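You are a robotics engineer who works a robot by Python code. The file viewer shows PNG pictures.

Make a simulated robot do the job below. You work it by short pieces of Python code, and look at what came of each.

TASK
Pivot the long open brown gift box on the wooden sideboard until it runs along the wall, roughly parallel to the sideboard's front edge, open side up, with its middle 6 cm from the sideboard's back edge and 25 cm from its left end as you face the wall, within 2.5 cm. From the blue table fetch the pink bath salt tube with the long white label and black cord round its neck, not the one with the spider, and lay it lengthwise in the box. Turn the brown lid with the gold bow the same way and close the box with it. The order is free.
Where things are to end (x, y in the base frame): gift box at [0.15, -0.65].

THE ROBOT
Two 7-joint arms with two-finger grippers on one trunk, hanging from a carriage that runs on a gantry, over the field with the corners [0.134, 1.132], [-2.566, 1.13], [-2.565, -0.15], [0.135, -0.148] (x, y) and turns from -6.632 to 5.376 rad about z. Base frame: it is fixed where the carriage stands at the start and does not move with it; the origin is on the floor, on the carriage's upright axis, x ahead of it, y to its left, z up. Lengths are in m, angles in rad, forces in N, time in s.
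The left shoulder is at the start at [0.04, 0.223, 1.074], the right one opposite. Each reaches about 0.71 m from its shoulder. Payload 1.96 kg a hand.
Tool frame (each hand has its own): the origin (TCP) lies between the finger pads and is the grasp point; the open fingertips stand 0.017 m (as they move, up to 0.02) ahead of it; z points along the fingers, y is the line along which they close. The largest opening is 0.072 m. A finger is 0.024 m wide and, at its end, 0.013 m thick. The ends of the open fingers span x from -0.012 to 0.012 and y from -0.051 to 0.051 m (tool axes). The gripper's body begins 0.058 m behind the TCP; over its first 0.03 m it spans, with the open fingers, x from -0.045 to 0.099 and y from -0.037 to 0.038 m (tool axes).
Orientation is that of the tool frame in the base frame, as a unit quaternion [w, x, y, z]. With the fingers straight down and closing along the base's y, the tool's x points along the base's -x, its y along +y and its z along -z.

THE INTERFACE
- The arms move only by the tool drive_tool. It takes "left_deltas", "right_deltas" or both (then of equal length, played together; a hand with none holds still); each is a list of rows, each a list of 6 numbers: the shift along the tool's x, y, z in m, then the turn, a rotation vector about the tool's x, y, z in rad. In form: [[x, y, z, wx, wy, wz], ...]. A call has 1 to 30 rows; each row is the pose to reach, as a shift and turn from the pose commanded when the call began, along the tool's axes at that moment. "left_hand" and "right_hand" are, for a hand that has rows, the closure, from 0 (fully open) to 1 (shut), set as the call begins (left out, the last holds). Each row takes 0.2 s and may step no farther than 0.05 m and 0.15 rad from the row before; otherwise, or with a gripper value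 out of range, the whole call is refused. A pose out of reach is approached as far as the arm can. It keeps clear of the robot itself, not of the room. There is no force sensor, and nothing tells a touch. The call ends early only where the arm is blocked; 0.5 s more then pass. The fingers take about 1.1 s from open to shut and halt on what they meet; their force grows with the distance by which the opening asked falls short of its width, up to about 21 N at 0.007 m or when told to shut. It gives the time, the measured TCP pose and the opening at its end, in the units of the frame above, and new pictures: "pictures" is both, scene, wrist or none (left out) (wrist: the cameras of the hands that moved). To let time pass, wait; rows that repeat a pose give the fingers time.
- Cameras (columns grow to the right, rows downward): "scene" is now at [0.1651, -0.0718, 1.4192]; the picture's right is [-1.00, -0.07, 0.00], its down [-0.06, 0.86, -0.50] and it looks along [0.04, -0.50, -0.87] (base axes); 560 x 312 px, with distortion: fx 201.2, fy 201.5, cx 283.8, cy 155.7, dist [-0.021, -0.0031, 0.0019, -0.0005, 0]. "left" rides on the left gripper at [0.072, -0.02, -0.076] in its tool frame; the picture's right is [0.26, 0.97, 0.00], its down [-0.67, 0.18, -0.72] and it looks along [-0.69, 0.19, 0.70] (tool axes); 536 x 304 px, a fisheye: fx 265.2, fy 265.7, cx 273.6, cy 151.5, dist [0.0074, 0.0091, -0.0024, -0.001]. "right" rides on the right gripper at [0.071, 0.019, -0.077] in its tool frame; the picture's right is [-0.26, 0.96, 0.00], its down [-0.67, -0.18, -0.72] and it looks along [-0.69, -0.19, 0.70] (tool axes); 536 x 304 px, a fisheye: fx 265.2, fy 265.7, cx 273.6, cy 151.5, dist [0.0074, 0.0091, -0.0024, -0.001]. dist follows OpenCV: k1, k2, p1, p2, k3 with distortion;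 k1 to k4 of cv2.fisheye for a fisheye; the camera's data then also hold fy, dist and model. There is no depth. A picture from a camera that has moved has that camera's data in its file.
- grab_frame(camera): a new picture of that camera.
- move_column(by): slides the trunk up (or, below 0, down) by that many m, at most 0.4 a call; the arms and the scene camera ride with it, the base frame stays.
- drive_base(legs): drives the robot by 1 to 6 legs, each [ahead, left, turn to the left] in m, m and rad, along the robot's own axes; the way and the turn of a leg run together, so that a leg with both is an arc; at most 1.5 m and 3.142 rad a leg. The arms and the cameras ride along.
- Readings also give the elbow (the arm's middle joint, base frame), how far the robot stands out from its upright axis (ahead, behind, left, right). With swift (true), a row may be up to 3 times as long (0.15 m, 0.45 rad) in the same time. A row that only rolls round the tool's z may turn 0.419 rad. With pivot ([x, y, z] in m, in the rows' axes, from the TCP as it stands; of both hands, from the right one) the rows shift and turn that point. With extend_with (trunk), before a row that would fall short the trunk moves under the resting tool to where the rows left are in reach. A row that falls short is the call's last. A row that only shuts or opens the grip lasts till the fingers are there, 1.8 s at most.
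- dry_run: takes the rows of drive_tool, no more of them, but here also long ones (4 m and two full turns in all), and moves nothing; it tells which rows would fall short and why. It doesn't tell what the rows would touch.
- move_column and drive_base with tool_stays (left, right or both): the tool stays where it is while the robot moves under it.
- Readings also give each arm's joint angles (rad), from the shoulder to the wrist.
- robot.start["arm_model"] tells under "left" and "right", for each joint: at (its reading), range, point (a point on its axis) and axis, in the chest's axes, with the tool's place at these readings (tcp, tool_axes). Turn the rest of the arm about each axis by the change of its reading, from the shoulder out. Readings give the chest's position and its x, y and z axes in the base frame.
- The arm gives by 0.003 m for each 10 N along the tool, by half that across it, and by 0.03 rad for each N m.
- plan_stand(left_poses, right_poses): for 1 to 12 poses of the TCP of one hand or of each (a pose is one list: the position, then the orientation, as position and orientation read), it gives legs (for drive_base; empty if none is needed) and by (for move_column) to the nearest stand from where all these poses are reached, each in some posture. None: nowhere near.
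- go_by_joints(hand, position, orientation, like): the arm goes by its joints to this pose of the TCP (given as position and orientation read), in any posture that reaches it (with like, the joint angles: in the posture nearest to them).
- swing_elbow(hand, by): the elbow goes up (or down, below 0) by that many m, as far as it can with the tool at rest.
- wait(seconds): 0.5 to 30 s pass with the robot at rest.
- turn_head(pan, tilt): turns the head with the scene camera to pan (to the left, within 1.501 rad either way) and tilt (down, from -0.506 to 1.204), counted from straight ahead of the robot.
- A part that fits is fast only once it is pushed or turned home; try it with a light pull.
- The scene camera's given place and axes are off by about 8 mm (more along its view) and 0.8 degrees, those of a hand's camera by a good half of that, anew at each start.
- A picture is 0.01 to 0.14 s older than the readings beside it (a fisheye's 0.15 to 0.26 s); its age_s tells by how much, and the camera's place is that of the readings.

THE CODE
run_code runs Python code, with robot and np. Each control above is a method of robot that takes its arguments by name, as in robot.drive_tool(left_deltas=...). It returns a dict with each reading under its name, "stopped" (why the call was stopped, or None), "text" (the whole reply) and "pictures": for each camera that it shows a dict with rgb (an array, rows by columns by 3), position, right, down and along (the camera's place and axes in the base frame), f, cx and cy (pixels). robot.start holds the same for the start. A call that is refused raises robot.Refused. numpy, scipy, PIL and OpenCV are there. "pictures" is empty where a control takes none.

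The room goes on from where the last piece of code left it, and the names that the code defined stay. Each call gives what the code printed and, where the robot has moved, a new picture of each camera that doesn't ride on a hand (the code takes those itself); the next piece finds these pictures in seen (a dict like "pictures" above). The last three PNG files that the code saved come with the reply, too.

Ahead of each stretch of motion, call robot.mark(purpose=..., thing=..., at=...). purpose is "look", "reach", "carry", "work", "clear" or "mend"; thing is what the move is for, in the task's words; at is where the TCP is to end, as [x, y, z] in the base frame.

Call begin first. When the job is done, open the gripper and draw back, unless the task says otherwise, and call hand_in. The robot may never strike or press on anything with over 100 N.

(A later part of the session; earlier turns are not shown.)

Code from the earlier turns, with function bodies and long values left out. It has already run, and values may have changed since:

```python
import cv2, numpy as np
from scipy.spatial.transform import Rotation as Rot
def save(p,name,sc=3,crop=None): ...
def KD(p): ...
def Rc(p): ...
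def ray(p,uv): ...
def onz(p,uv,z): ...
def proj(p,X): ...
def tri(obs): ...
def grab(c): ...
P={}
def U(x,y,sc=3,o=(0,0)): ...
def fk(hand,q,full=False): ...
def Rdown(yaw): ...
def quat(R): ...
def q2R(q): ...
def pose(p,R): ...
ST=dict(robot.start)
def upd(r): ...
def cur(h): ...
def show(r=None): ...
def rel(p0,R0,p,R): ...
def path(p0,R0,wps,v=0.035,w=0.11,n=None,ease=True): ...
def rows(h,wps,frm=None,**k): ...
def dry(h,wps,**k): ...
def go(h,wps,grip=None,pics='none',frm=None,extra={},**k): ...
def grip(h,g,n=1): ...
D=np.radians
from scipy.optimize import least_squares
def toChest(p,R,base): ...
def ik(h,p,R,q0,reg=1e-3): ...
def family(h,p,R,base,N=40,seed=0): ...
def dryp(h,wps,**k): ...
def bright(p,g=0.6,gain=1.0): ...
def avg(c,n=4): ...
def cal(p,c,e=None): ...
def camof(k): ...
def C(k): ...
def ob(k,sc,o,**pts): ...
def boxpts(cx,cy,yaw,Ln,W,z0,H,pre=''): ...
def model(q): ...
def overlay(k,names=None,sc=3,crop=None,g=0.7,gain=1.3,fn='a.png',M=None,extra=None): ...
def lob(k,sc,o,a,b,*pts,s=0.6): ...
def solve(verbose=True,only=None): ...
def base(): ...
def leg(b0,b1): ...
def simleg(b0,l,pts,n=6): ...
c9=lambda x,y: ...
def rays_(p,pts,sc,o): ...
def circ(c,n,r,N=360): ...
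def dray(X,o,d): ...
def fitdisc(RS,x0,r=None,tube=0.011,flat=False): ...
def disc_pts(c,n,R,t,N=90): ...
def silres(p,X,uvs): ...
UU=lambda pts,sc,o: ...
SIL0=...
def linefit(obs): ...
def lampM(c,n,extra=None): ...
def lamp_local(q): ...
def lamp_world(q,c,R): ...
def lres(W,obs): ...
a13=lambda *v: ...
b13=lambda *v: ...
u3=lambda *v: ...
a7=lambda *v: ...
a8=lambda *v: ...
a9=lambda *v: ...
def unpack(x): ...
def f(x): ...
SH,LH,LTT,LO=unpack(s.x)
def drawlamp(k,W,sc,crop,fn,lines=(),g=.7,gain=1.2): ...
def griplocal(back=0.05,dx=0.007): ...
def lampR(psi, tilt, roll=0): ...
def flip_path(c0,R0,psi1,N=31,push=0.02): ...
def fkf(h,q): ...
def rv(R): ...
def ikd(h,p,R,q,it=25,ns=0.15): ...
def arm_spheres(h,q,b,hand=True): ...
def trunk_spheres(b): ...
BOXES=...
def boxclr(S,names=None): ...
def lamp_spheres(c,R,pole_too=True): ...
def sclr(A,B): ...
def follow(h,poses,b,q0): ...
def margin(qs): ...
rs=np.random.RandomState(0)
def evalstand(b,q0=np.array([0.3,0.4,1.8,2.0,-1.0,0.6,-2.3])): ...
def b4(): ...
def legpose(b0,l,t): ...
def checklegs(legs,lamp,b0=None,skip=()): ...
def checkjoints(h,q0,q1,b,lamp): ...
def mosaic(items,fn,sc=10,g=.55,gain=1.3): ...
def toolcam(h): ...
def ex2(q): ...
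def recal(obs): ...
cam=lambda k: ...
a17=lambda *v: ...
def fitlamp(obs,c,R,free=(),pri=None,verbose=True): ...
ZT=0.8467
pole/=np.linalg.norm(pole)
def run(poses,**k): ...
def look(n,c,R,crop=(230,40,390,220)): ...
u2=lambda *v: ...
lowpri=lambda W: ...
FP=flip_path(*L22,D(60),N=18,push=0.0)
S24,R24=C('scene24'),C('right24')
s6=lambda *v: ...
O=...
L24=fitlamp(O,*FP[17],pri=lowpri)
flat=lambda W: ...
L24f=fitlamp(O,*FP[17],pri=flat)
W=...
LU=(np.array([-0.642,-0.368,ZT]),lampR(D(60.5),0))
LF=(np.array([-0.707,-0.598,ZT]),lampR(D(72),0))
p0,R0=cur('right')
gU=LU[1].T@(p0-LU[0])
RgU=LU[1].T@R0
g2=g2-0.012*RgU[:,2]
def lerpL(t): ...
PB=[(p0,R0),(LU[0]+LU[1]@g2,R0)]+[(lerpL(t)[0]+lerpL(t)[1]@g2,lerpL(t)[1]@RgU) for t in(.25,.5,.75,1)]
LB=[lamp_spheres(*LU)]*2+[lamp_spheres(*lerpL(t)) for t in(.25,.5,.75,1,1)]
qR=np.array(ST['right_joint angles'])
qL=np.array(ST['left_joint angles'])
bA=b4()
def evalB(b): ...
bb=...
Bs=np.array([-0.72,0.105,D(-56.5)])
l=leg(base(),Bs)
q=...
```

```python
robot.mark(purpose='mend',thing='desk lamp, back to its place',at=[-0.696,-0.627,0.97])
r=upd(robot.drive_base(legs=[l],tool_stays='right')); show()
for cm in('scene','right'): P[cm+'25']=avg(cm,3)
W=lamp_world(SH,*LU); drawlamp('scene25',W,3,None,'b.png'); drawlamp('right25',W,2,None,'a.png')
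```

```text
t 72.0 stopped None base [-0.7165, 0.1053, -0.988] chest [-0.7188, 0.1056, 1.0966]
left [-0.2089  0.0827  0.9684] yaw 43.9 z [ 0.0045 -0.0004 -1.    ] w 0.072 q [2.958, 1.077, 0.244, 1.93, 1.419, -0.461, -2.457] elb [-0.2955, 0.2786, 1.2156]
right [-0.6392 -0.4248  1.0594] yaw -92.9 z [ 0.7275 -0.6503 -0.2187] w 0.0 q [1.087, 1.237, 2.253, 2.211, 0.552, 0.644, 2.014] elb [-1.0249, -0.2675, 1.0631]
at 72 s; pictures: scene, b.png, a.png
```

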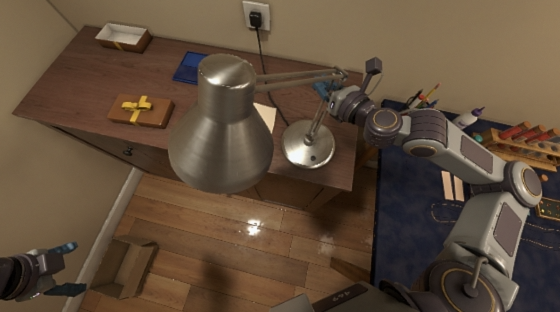

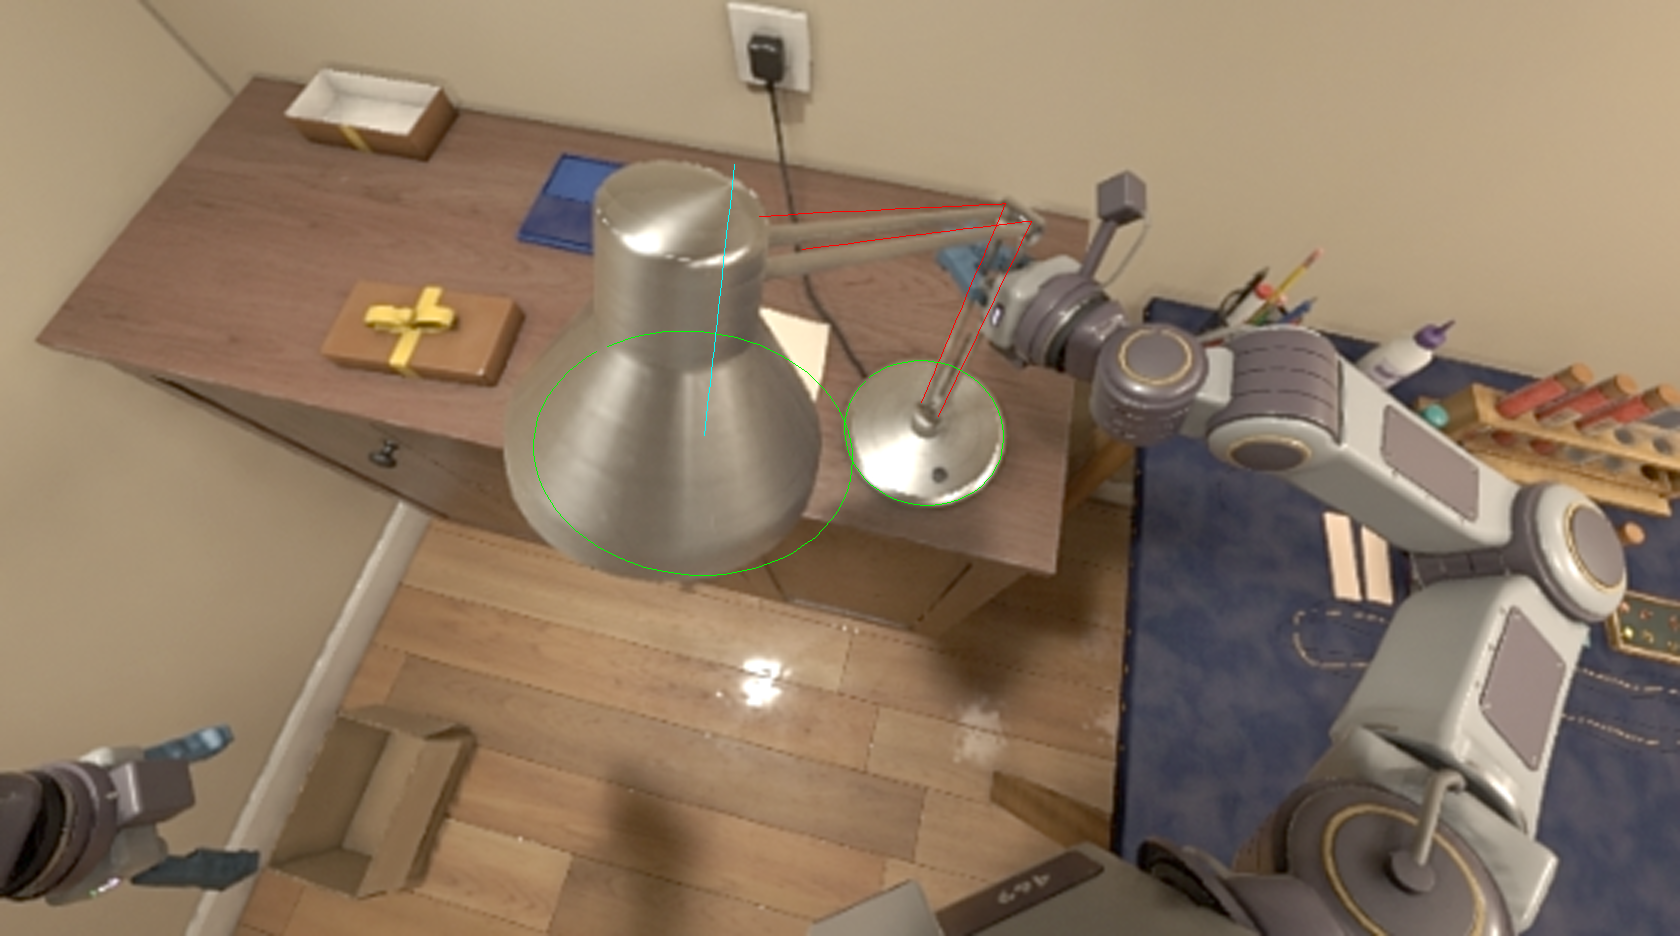

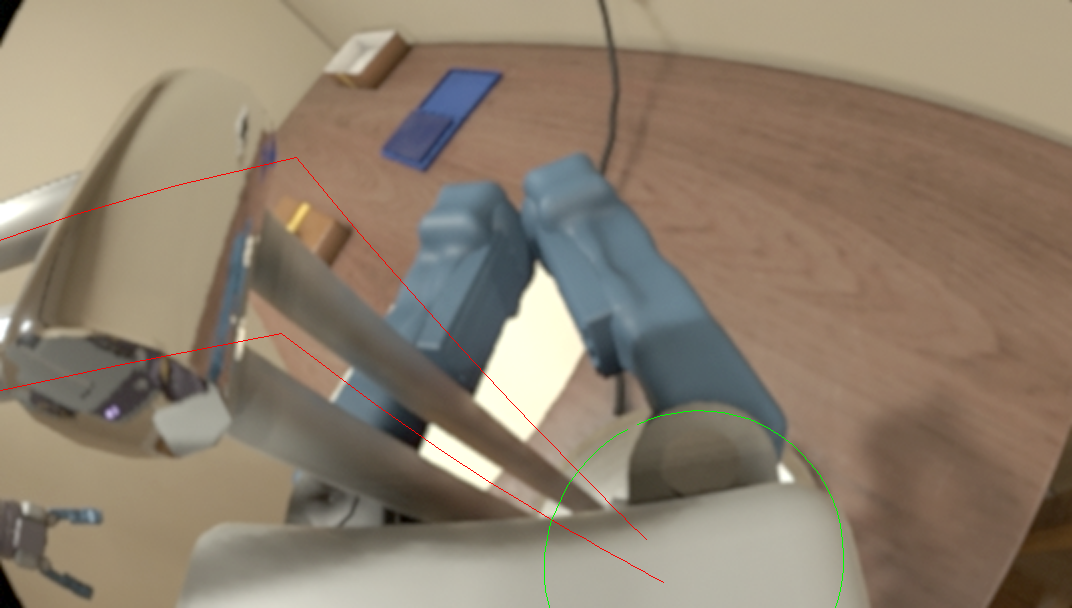

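```python
S25,R25=C('scene25'),C('right25')
O25=O+[('s',S25,'disc',u3((850,420),(880,372),(925,360),(980,382),(1004,430),(985,483),(930,504),(875,485))),('p',S25,'switch',U(939,474)),('p',S25,'elbow',U(1022,220),.6),('p',S25,'top',U(680,212),.3),
 ('s',S25,'rim',u3((504,450),(540,530),(640,578),(750,555),(820,450))),('l',S25,'elbow+','neck+',u3((780,235),(950,214))),('l',S25,'elbow-','neck-',u3((780,266),(950,239))),
 ('l',R25,'elbow-','foot-',u2((260,400),(480,508))),('l',R25,'elbow+','foot+',u2((280,270),(440,390),(590,505)))]
def fitflat(obs,c,psi,free=()):
    def f(x):
        q=dict(SH); q.update({n:SH[n]+x[3+i] for i,n in enumerate(free)}); W=lamp_world(q,np.r_[c[:2]+x[:2],ZT],lampR(psi+x[2],0))
        return np.r_[lres(W,obs),x[3:]/0.01]
    s=least_squares(f,np.zeros(3+len(free)),x_scale=0.01,loss='soft_l1'); x=s.x
    for i,n in enumerate(free): SH[n]+=x[3+i]
    print('rms %.2f'%np.sqrt((s.fun**2).mean()),c[:2]+x[:2],np.degrees(psi+x[2]),x[3:]); return np.r_[c[:2]+x[:2],ZT],lampR(psi+x[2],0)
LU=fitflat(O25,LU[0],D(60.5),free=('ye','he','yn','hn','yt','ht','ym','hm','xs','ys'))
LL=lamp_local(SH); pole=(LL['elbow']-LL['foot']); pole/=np.linalg.norm(pole)
W=lamp_world(SH,*LU); p0,R0=cur('right')
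for sg in'+-':
    a,b=R0.T@(W['elbow'+sg]-p0),R0.T@(W['foot'+sg]-p0); print(sg,a+(b-a)*a[0]/(a[0]-b[0]))
drawlamp('scene25',W,3,None,'b.png'); drawlamp('right25',W,2,None,'a.png')
```

```text
rms 2.85 [-0.6393 -0.3685] 58.68969328659709 [ 0.0069 -0.      0.0053 -0.0108  0.0157 -0.0107  0.0092 -0.0051 -0.0057  0.0007]
+ [ 0.     -0.0118 -0.0219]
- [ 0.     -0.0069 -0.0439]
at 72 s; pictures: b.png, a.png
```

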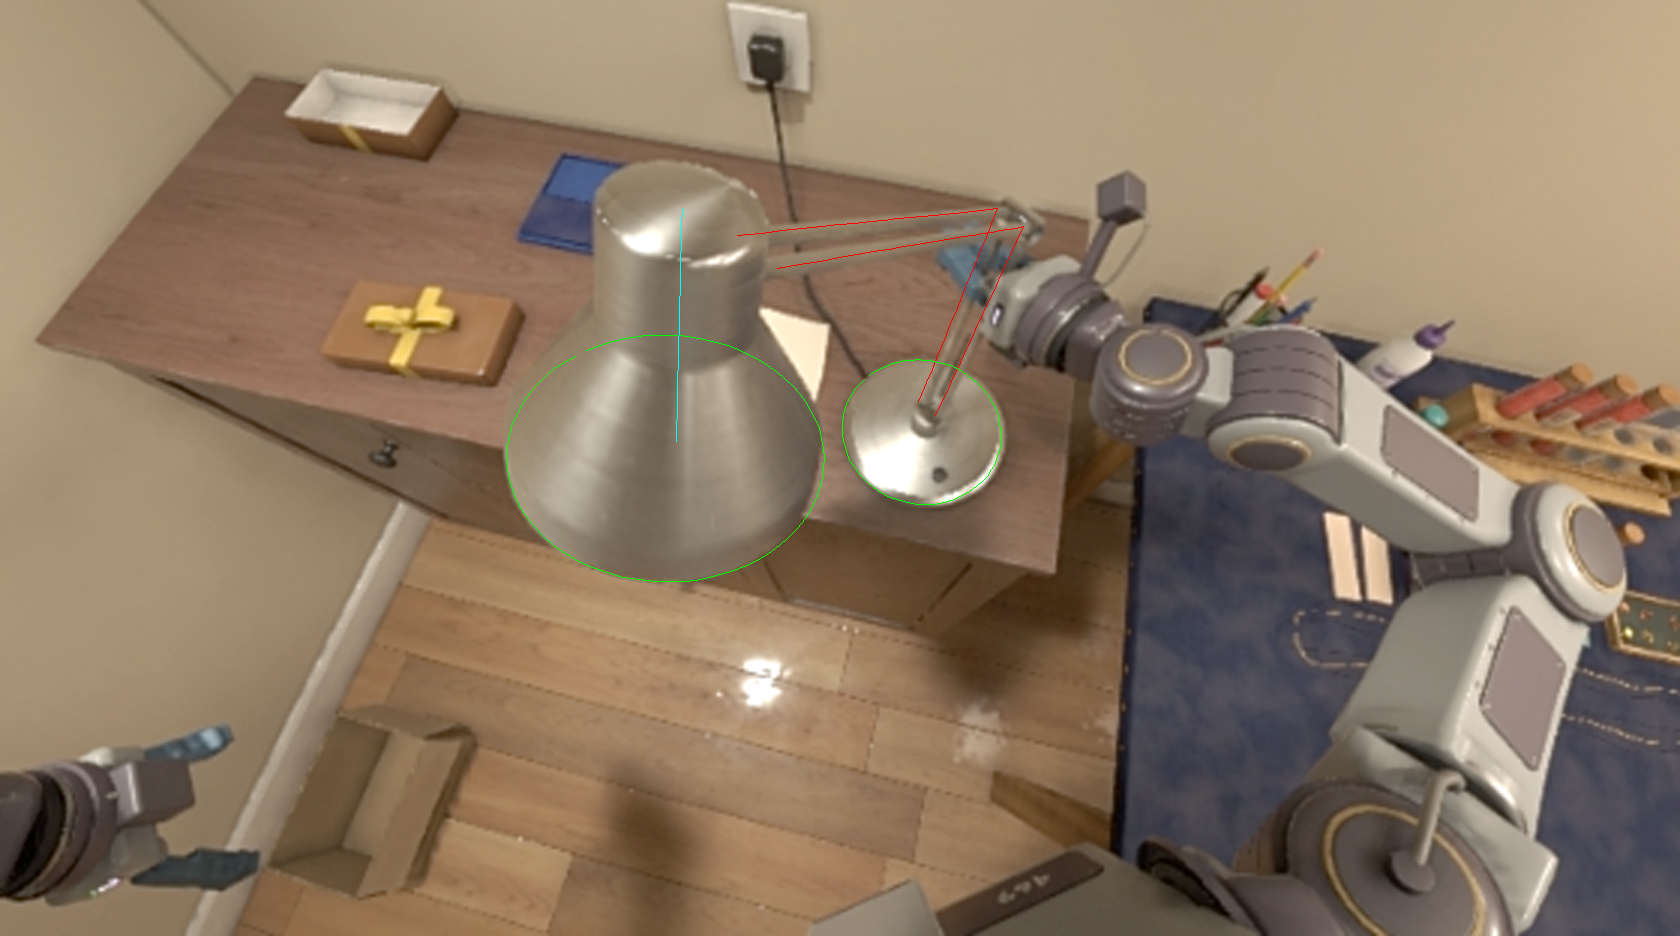

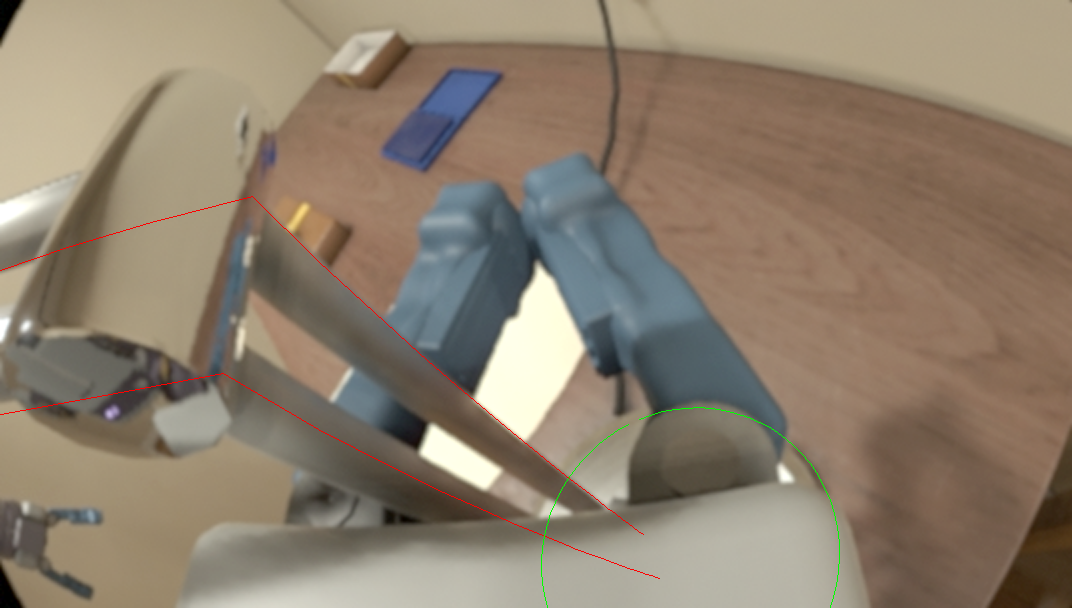

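```python
p0,R0=cur('right'); pw=LU[1]@pole
pa=p0+R0@np.array([0,-0.008,0]); pb=pa-0.092*pw
print(pb); dryp('right',[(pa-0.012*pw,R0),(pb,R0)],v=0.02)
r=go('right',[(pa-0.012*pw,R0),(pb,R0)],v=0.02); show()
for cm in('scene','right'): P[cm+'26']=avg(cm,3)
drawlamp('scene26',W,6,(240,40,420,200),'b.png'); drawlamp('right26',W,2,None,'a.png')
```

```text
[-0.6248 -0.4047  0.9711]
6 every row is in reach
t 73.7 stopped None base [-0.7165, 0.1053, -0.988] chest [-0.7192, 0.1057, 1.0974]
left [-0.2091  0.083   0.9683] yaw 43.9 z [ 0.0045 -0.0004 -1.    ] w 0.072 q [2.955, 1.08, 0.243, 1.932, 1.415, -0.457, -2.456] elb [-0.2965, 0.2807, 1.2222]
right [-0.6259 -0.4052  0.9704] yaw -92.9 z [ 0.7279 -0.6507 -0.2163] w 0.0 q [0.866, 1.197, 1.984, 2.213, -0.066, 0.726, 1.567] elb [-1.0238, -0.2614, 1.031]
at 74 s; pictures: scene, b.png, a.png
```

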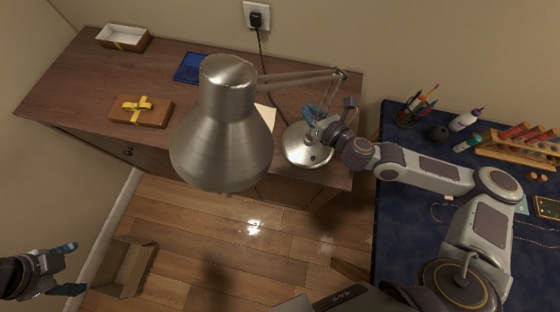

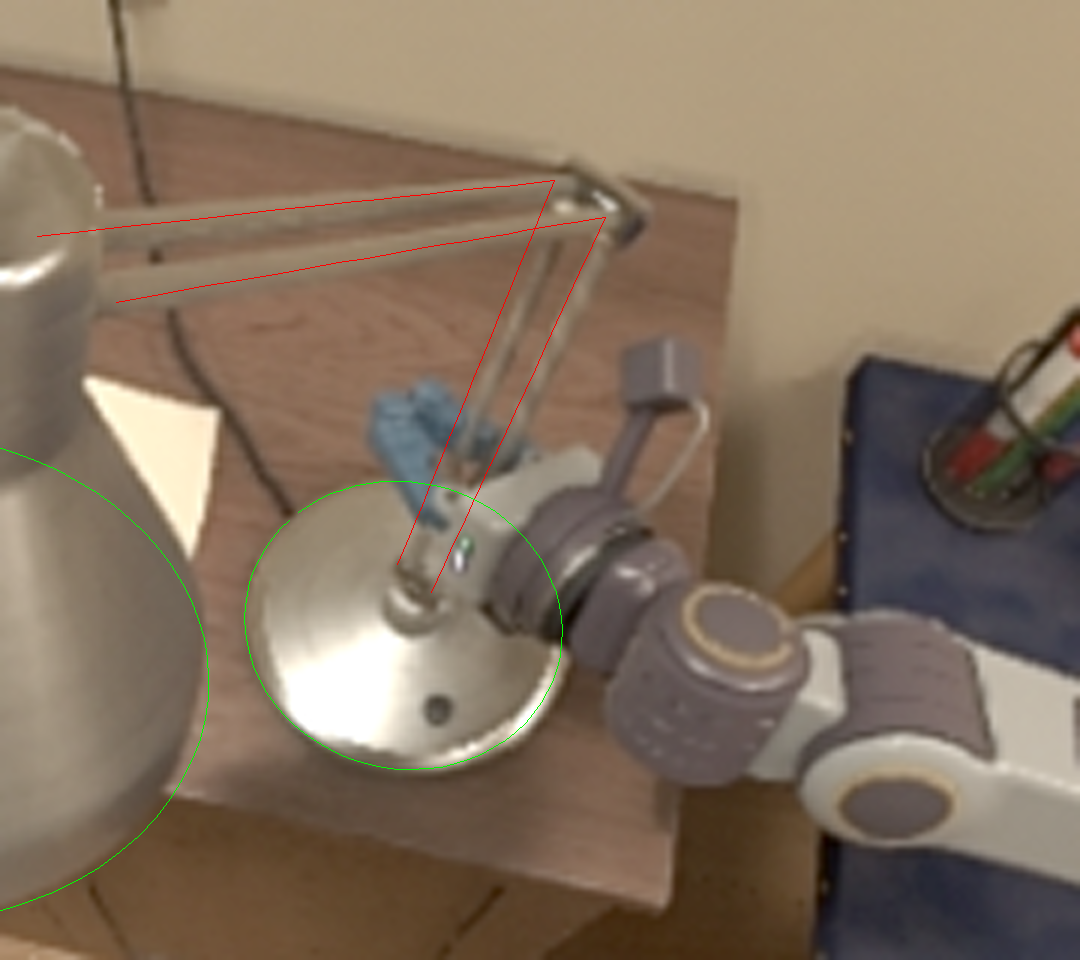

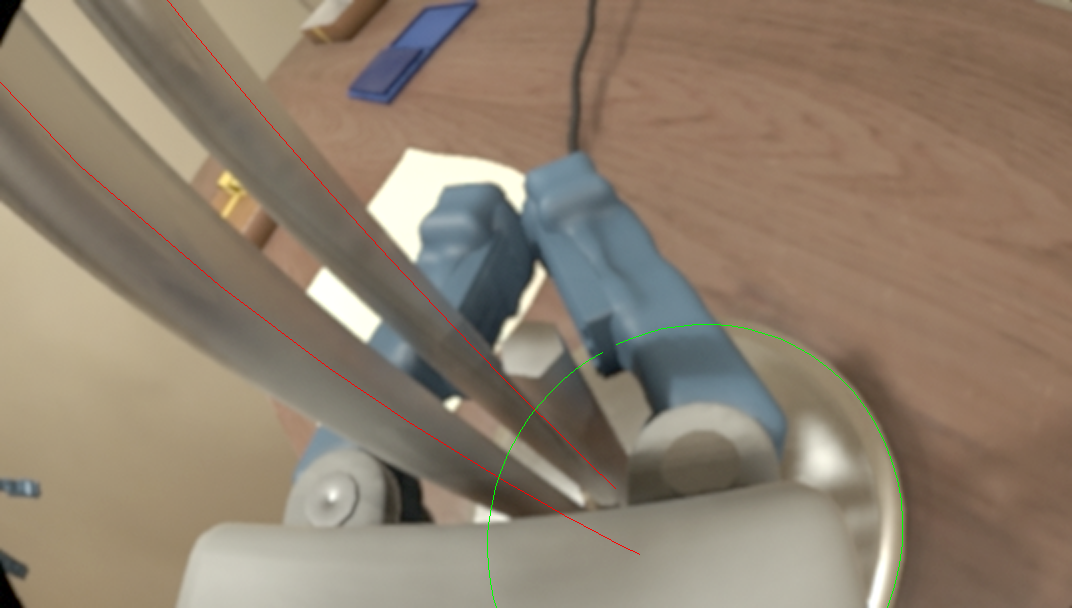

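```python
LU=(np.array([-0.641,-0.3685,ZT]),lampR(D(59),0)); LF=(np.array([-0.707,-0.599,ZT]),lampR(D(72),0))
p0,R0=cur('right'); g2=LU[1].T@(p0-LU[0])+[0,-0.011,0]; RgU=LU[1].T@R0
def lerpL(t): return LU[0]+(LF[0]-LU[0])*t,lampR(D(59+13*t),0)
hp=lambda t:(lerpL(t)[0]+lerpL(t)[1]@g2,lerpL(t)[1]@RgU)
dry('right',[hp(t) for t in(.25,.5,.75,1)])
r=go('right',[hp(0.0),hp(.25),hp(.45)],v=0.014); show()
for cm in('scene','right'): P[cm+'27']=avg(cm,3)
W=lamp_world(SH,*lerpL(.45)); drawlamp('scene27',W,6,(220,10,400,170),'b.png'); drawlamp('right27',W,2,None,'a.png')
```

```text
every row is in reach
t 76.0 stopped None base [-0.7165, 0.1053, -0.988] chest [-0.7193, 0.1066, 1.0943]
left [-0.2087  0.0839  0.9668] yaw 43.9 z [ 0.0037  0.0015 -1.    ] w 0.072 q [2.96, 1.077, 0.244, 1.93, 1.421, -0.463, -2.457] elb [-0.2924, 0.2761, 1.2197]
right [-0.6562 -0.511   0.9704] yaw -87.3 z [ 0.7869 -0.5779 -0.2162] w 0.0 q [0.972, 1.201, 2.039, 1.754, 0.124, 0.182, 1.642] elb [-1.0204, -0.2679, 1.0389]
at 76 s; pictures: scene, b.png, a.png
```

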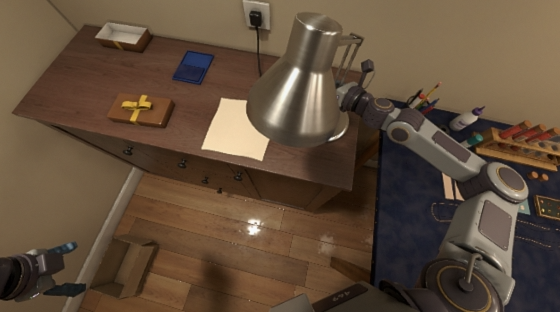

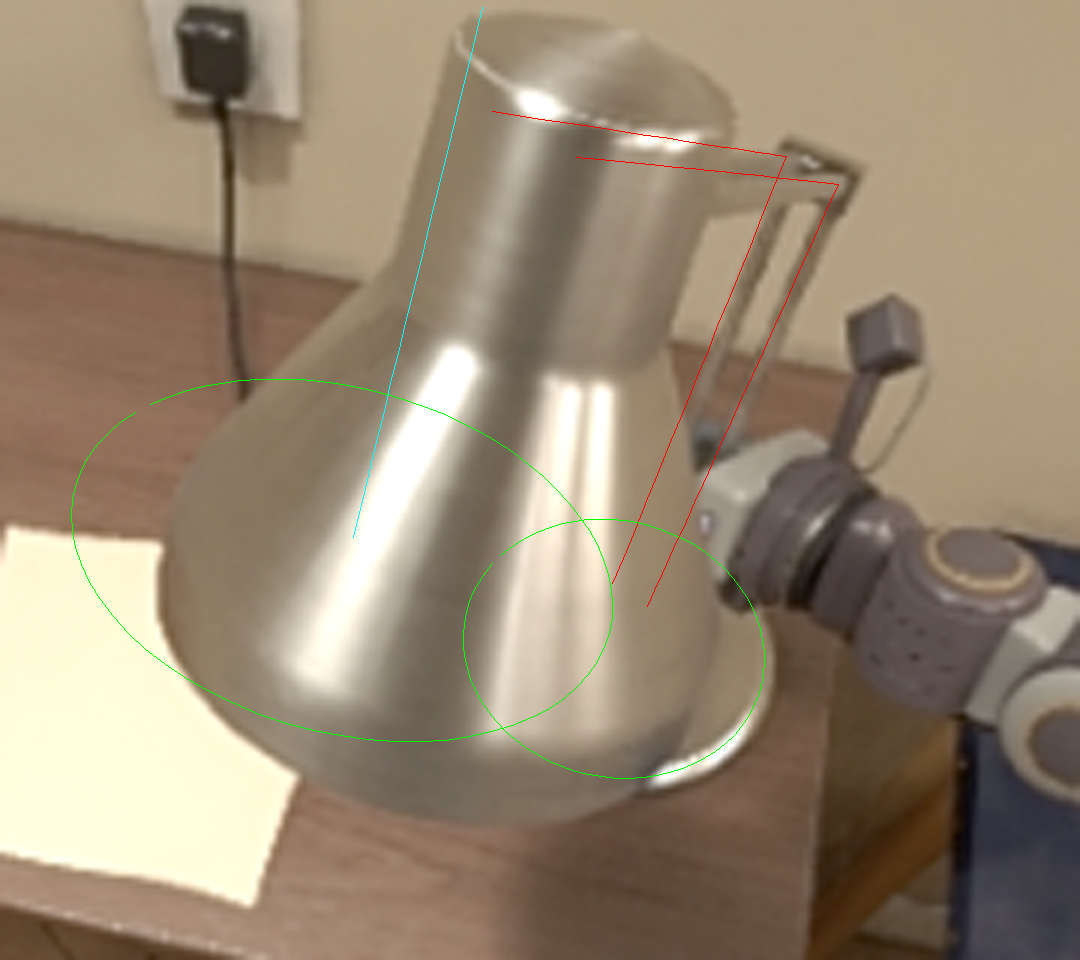

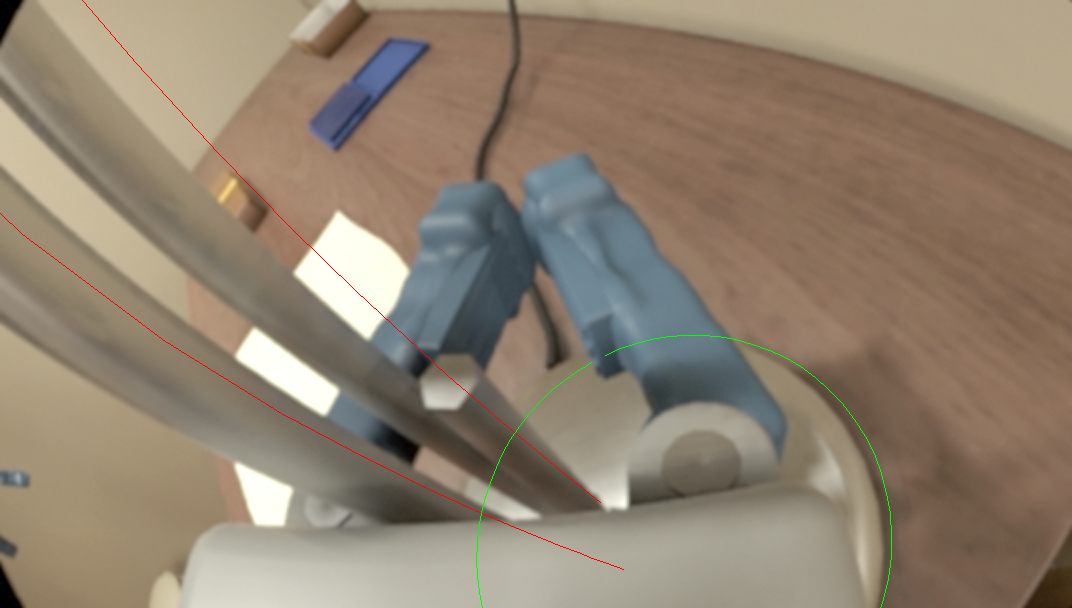

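```python
S27,R27=C('scene27'),C('right27'); s6=lambda *v:UU(v,6,(220,10))
O27=[('s',S27,'disc',s6((775,660),(755,735),(700,775),(655,790))),('p',S27,'elbow',s6((822,172))[0],.5),('p',S27,'top',s6((595,78))[0],.3),('s',S27,'rim',s6((158,590),(220,725),(350,805),(480,826),(620,795))),
 ('s',R27,'disc',u2((750,350),(830,400),(875,490),(885,570),(530,385),(570,352)))]
L27=fitflat(O27,lerpL(.45)[0],D(74))
S1,S0=C('scene7'),C('scene0')
OO=[('s',S1,'disc',SIL0),('p',S1,'switch',a7((707,815))[0]),('p',S1,'cord',a7((290,665))[0],.5),('l',S1,'foot+','elbow+',a7((650,608),(1195,85))),('l',S1,'foot-','elbow-',a7((665,655),(1195,160))),('p',S0,'switch',U(1608,401))]
LO=fitflat(OO,LF[0],D(71))
```

```text
rms 1.69 [-0.6702 -0.4668] 71.99908671499 []
rms 0.55 [-0.7044 -0.5997] 68.85389699739142 []
at 76 s; pictures: none, as the robot has not moved
```

```python
p0,R0=cur('right'); pe=p0+np.array([-0.032,-0.131,0]); Re=Rot.from_euler('z',D(-2)).as_matrix()@R0
dryp('right',[(pe,Re)],v=0.016)
r=go('right',[(pe,Re)],v=0.016); show()
for cm in('scene','right'): P[cm+'28']=avg(cm,3)
W=lamp_world(SH,*LO); drawlamp('scene28',W,6,(240,0,420,160),'b.png'); drawlamp('right28',W,2,None,'a.png')
```

```text
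10 every row is in reach
t 78.7 stopped None base [-0.7165, 0.1054, -0.99] chest [-0.7194, 0.107, 1.0943]
left [-0.2088  0.0844  0.9666] yaw 43.9 z [ 0.0037  0.0015 -1.    ] w 0.072 q [2.958, 1.077, 0.244, 1.93, 1.421, -0.463, -2.457] elb [-0.2924, 0.2761, 1.2197]
right [-0.6872 -0.6435  0.9716] yaw -88.9 z [ 0.7672 -0.6038 -0.2164] w 0.0 q [1.223, 0.901, 1.969, 0.916, 0.269, -0.283, 1.504] elb [-0.9438, -0.2981, 1.0426]
at 79 s; pictures: scene, b.png, a.png
```

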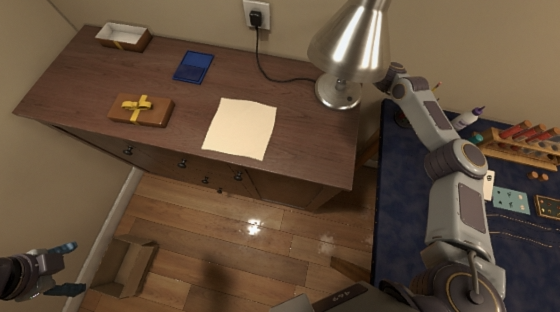

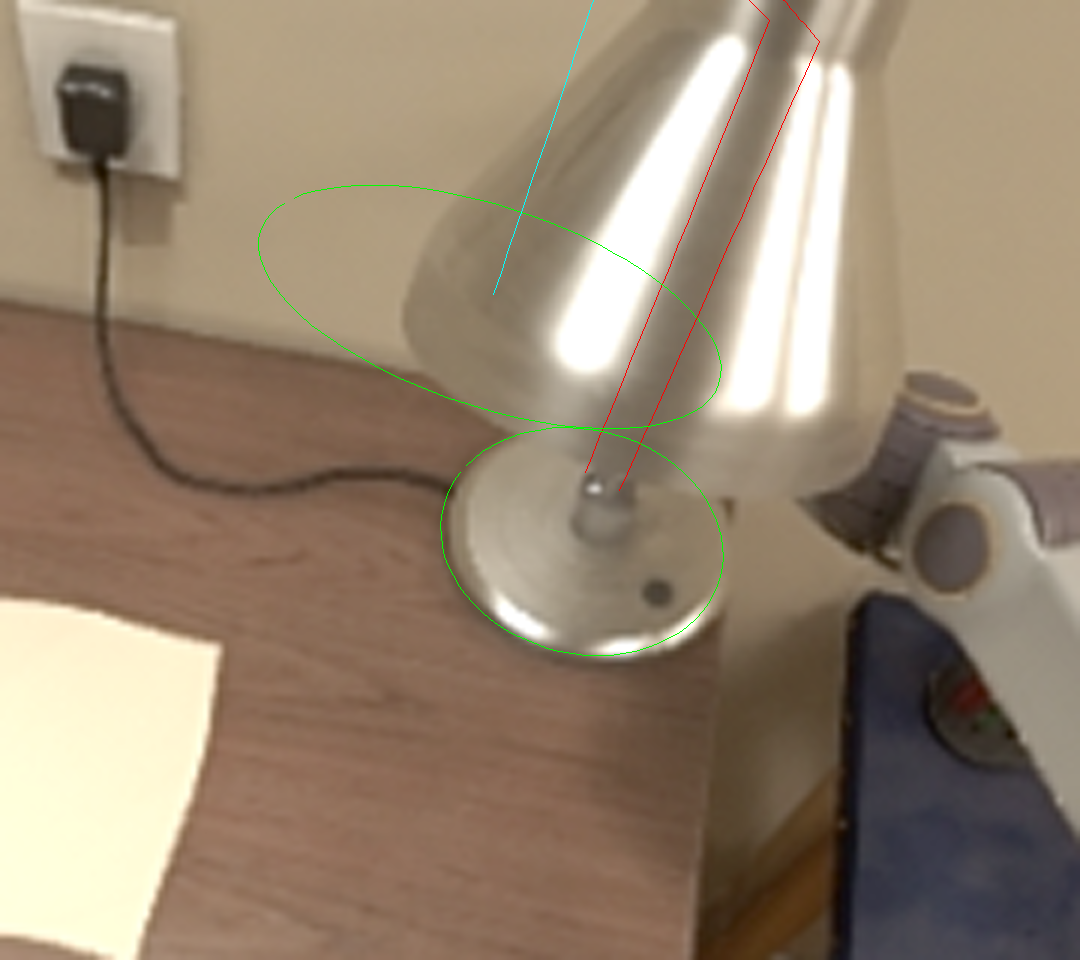

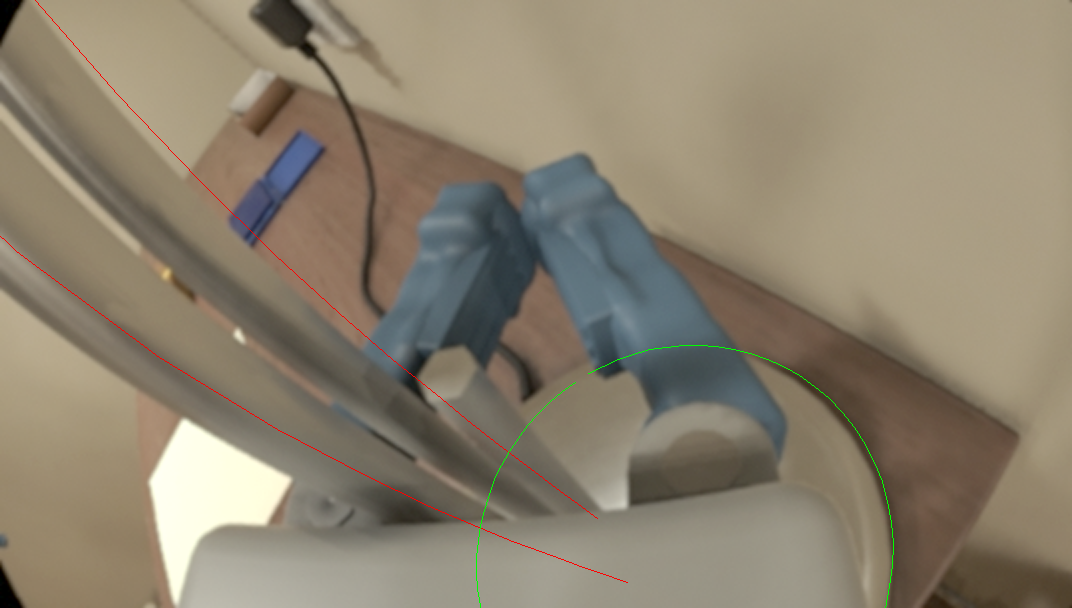

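```python
S28,R28=C('scene28'),C('right28'); s6=lambda *v:UU(v,6,(240,0))
O28=[('s',S28,'disc',s6((450,520),(470,462),(520,432),(470,600),(530,645),(610,660),(690,637),(728,575))),('p',S28,'switch',s6((657,593))[0]),('s',S28,'rim',s6((402,320),(450,395),(660,482),(770,500),(870,470))),
 ('s',R28,'disc',u2((770,368),(840,420),(880,500),(885,570),(535,405),(590,372)))]
L28=fitflat(O28,LO[0],D(83))
for psi in(55,69,83):
    W=lamp_world(SH,LO[0],lampR(D(psi),0)); print(psi,'orig switch px err',proj(S1,W['switch'])[0]-a7((707,815))[0],'cord',proj(S1,W['cord'])[0]-a7((290,665))[0],'rods',lres(W,OO[3:5]))
W=lamp_world(SH,*L28); p0,R0=cur('right')
for sg in'+-':
    a,b=R0.T@(W['elbow'+sg]-p0),R0.T@(W['foot'+sg]-p0); print(sg,a+(b-a)*a[0]/(a[0]-b[0]))
drawlamp('scene28',W,6,(240,0,420,160),'b.png'); drawlamp('scene7',lamp_world(SH,*LO),8,(440,50,560,160),'c.png')
```

```text
rms 0.92 [-0.7062 -0.5943] 80.06586931407118 []
55 orig switch px err [-1.4438  1.62  ] cord [ 0.5011 -6.0665] rods [ 0.5268 -1.0623 -0.6877 -2.3007]
69 orig switch px err [0.9216 0.302 ] cord [-0.343  -2.6106] rods [ 0.466   0.4591 -0.433  -0.5125]
83 orig switch px err [ 2.3261 -1.6754] cord [0.2627 1.4601] rods [ 0.2968  1.6752 -0.097   1.1736]
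+ [ 0.     -0.0178 -0.0292]
- [ 0.     -0.0067 -0.0485]
at 79 s; pictures: b.png, c.png
```

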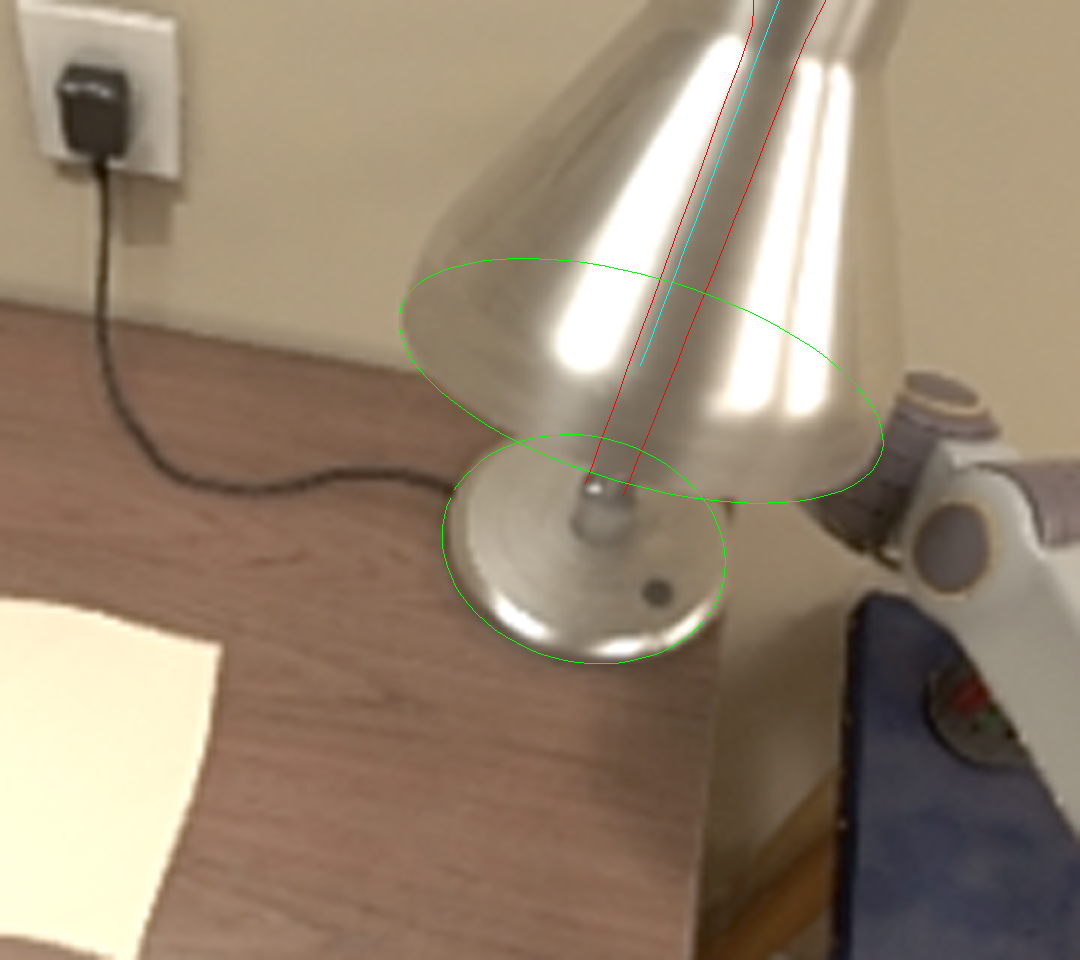

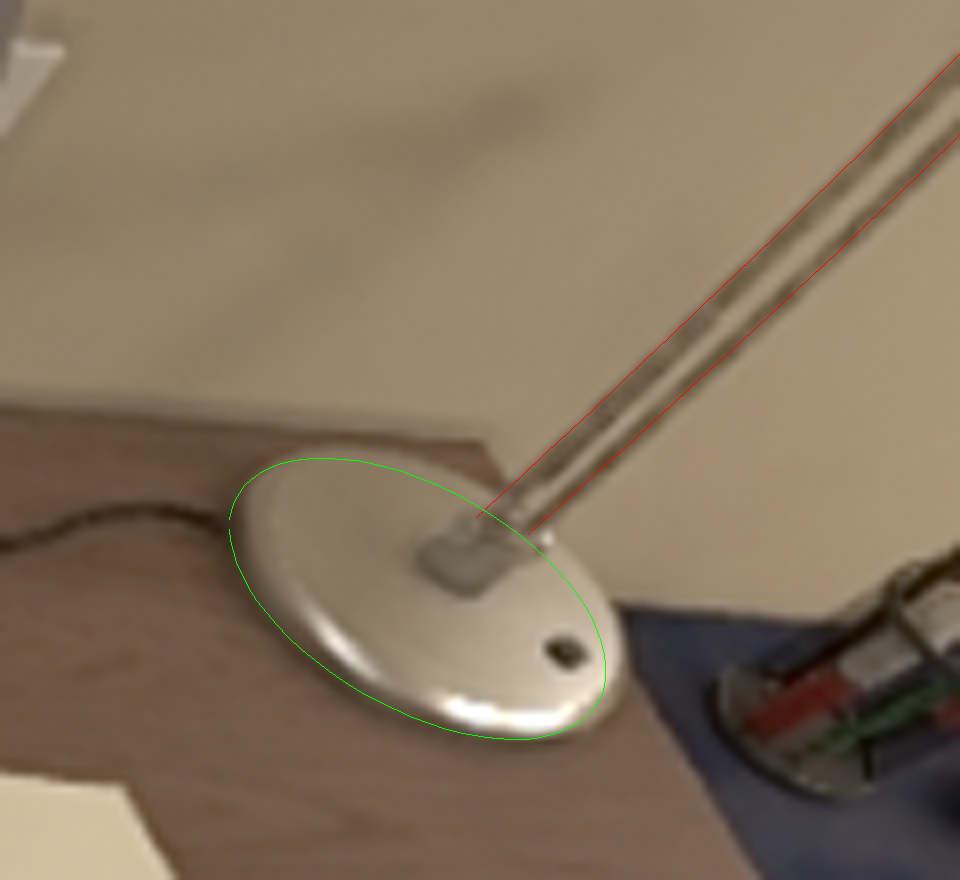

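```python
LAMP=lamp_spheres(*L28); p0,R0=cur('right')
pa=p0+R0@np.array([0,-0.010,0]); pb=pa-0.11*R0[:,2]
Rb=Rot.from_euler('z',D(-20)).as_matrix()@R0; pc_=np.array([-0.80,-0.37,1.01])
w=[(pa-0.02*R0[:,2],R0),(pb,R0),(pc_,Rb)]
PS=path(p0,R0,w,v=0.025); q=np.array(ST['right_joint angles'])
for p,R in PS[2::2]:
    q,e=ikd('right',*toChest(p,R,b4()),q,14,ns=0.02); S=arm_spheres('right',q,b4()); print(p.round(3),'lamp %.3f box %.3f'%(sclr(S,LAMP),min(boxclr(S).values())),q.round(2))
dryp('right',w,v=0.025)
robot.mark(purpose='clear',thing='desk lamp, back in its place',at=[float(a) for a in pc_])
r=upd(robot.drive_tool(right_deltas=[rel(p0,R0,p0+R0@np.array([0,-0.005,0]),R0),rel(p0,R0,pa,R0),rel(p0,R0,pa,R0)],right_hand=0.2)); show()
P['right29']=avg('right',2); drawlamp('right29',W,2,None,'a.png')
```

```text
[-0.719 -0.605  0.986] lamp 0.008 box 0.064 [ 1.12  1.15  2.02  1.3   0.24 -0.17  1.6 ]
[-0.762 -0.575  0.997] lamp 0.038 box 0.073 [ 1.04  1.37  2.04  1.51  0.18 -0.17  1.69]
[-0.778 -0.534  1.002] lamp 0.073 box 0.091 [0.96 1.55 2.02 1.8  0.06 0.01 1.78]
[-0.79  -0.487  1.006] lamp 0.113 box 0.111 [ 0.92  1.73  1.97  2.09 -0.05  0.22  1.84]
[-0.797 -0.432  1.009] lamp 0.108 box 0.135 [ 0.9   1.89  1.89  2.37 -0.17  0.45  1.83]
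[-0.8   -0.378  1.01 ] lamp 0.129 box 0.116 [ 0.9   1.99  1.75  2.51 -0.37  0.65  1.69]
14 right hand would fall short: row 13, 14 (row 13: joint 4 at its end (1 is at the shoulder); short by 0.021 m and 0.035 rad; the last pose is in reach with the trunk moved by 0.1 m; with extend_with the robot looks for a place from which the rows are in reach)
t 79.8 stopped None base [-0.7165, 0.1053, -0.988] chest [-0.72, 0.1058, 1.094]
left [-0.2084  0.0834  0.9667] yaw 43.9 z [ 0.0019  0.0007 -1.    ] w 0.072 q [2.958, 1.075, 0.244, 1.929, 1.421, -0.463, -2.457] elb [-0.2924, 0.2761, 1.2197]
right [-0.6829 -0.639   0.972 ] yaw -89.4 z [ 0.7693 -0.6019 -0.2144] w 0.0577 q [1.216, 0.911, 1.972, 0.956, 0.269, -0.255, 1.518] elb [-0.946, -0.2987, 1.0428]
at 80 s; pictures: scene, a.png
```

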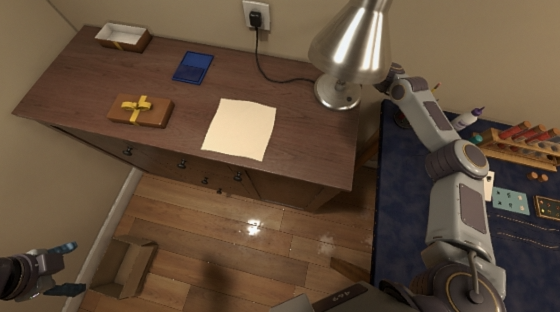

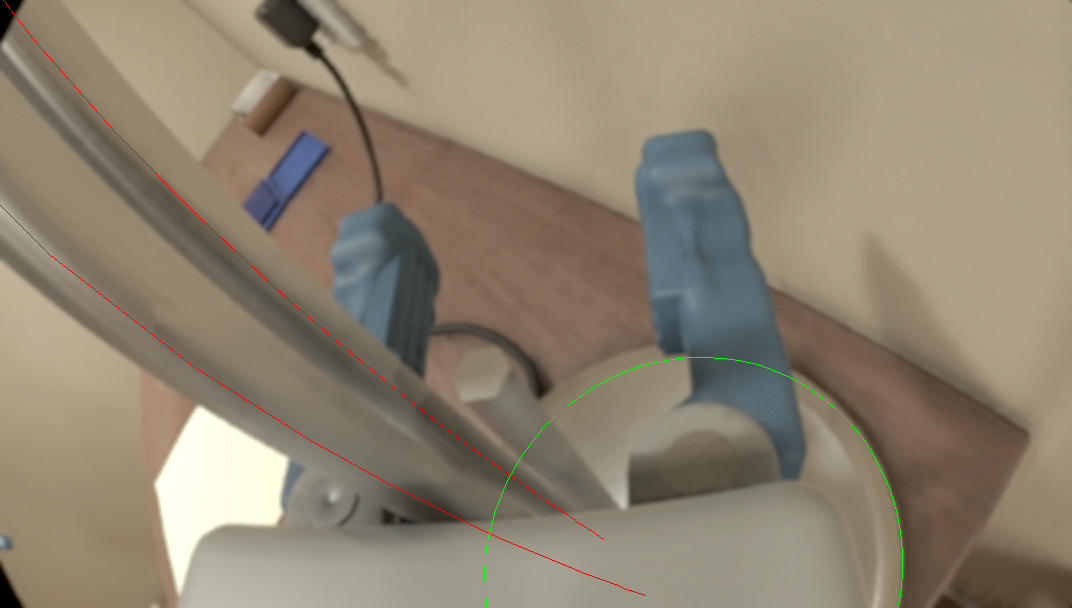

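```python
p0,R0=cur('right'); pc_=np.array([-0.795,-0.48,1.01]); Rb=Rot.from_euler('z',D(-15)).as_matrix()@R0
w=[(p0+R0@np.array([0,-0.004,-0.04]),R0),(p0+R0@np.array([0,-0.004,-0.10]),R0),(pc_,Rb)]
robot.mark(purpose='clear',thing='desk lamp, back in its place',at=[float(a) for a in pc_])
dryp('right',w,v=0.025)
r=go('right',w,v=0.025); show()
for cm in('scene','right'): P[cm+'30']=avg(cm,3)
drawlamp('scene30',W,3,None,'b.png'); drawlamp('right30',W,2,None,'a.png')
```

```text
10 every row is in reach
t 82.3 stopped None base [-0.7165, 0.1053, -0.988] chest [-0.7195, 0.1061, 1.1006]
left [-0.2081  0.0833  0.9667] yaw 43.9 z [ 0.0037  0.0015 -1.    ] w 0.072 q [2.951, 1.086, 0.241, 1.936, 1.41, -0.45, -2.452] elb [-0.2942, 0.2815, 1.219]
right [-0.7938 -0.4805  1.0118] yaw -104.8 z [ 0.5841 -0.7823 -0.2165] w 0.0577 q [0.969, 1.742, 1.911, 2.164, -0.054, 0.375, 1.857] elb [-1.1088, -0.1863, 1.1184]
at 82 s; pictures: scene, b.png, a.png
```

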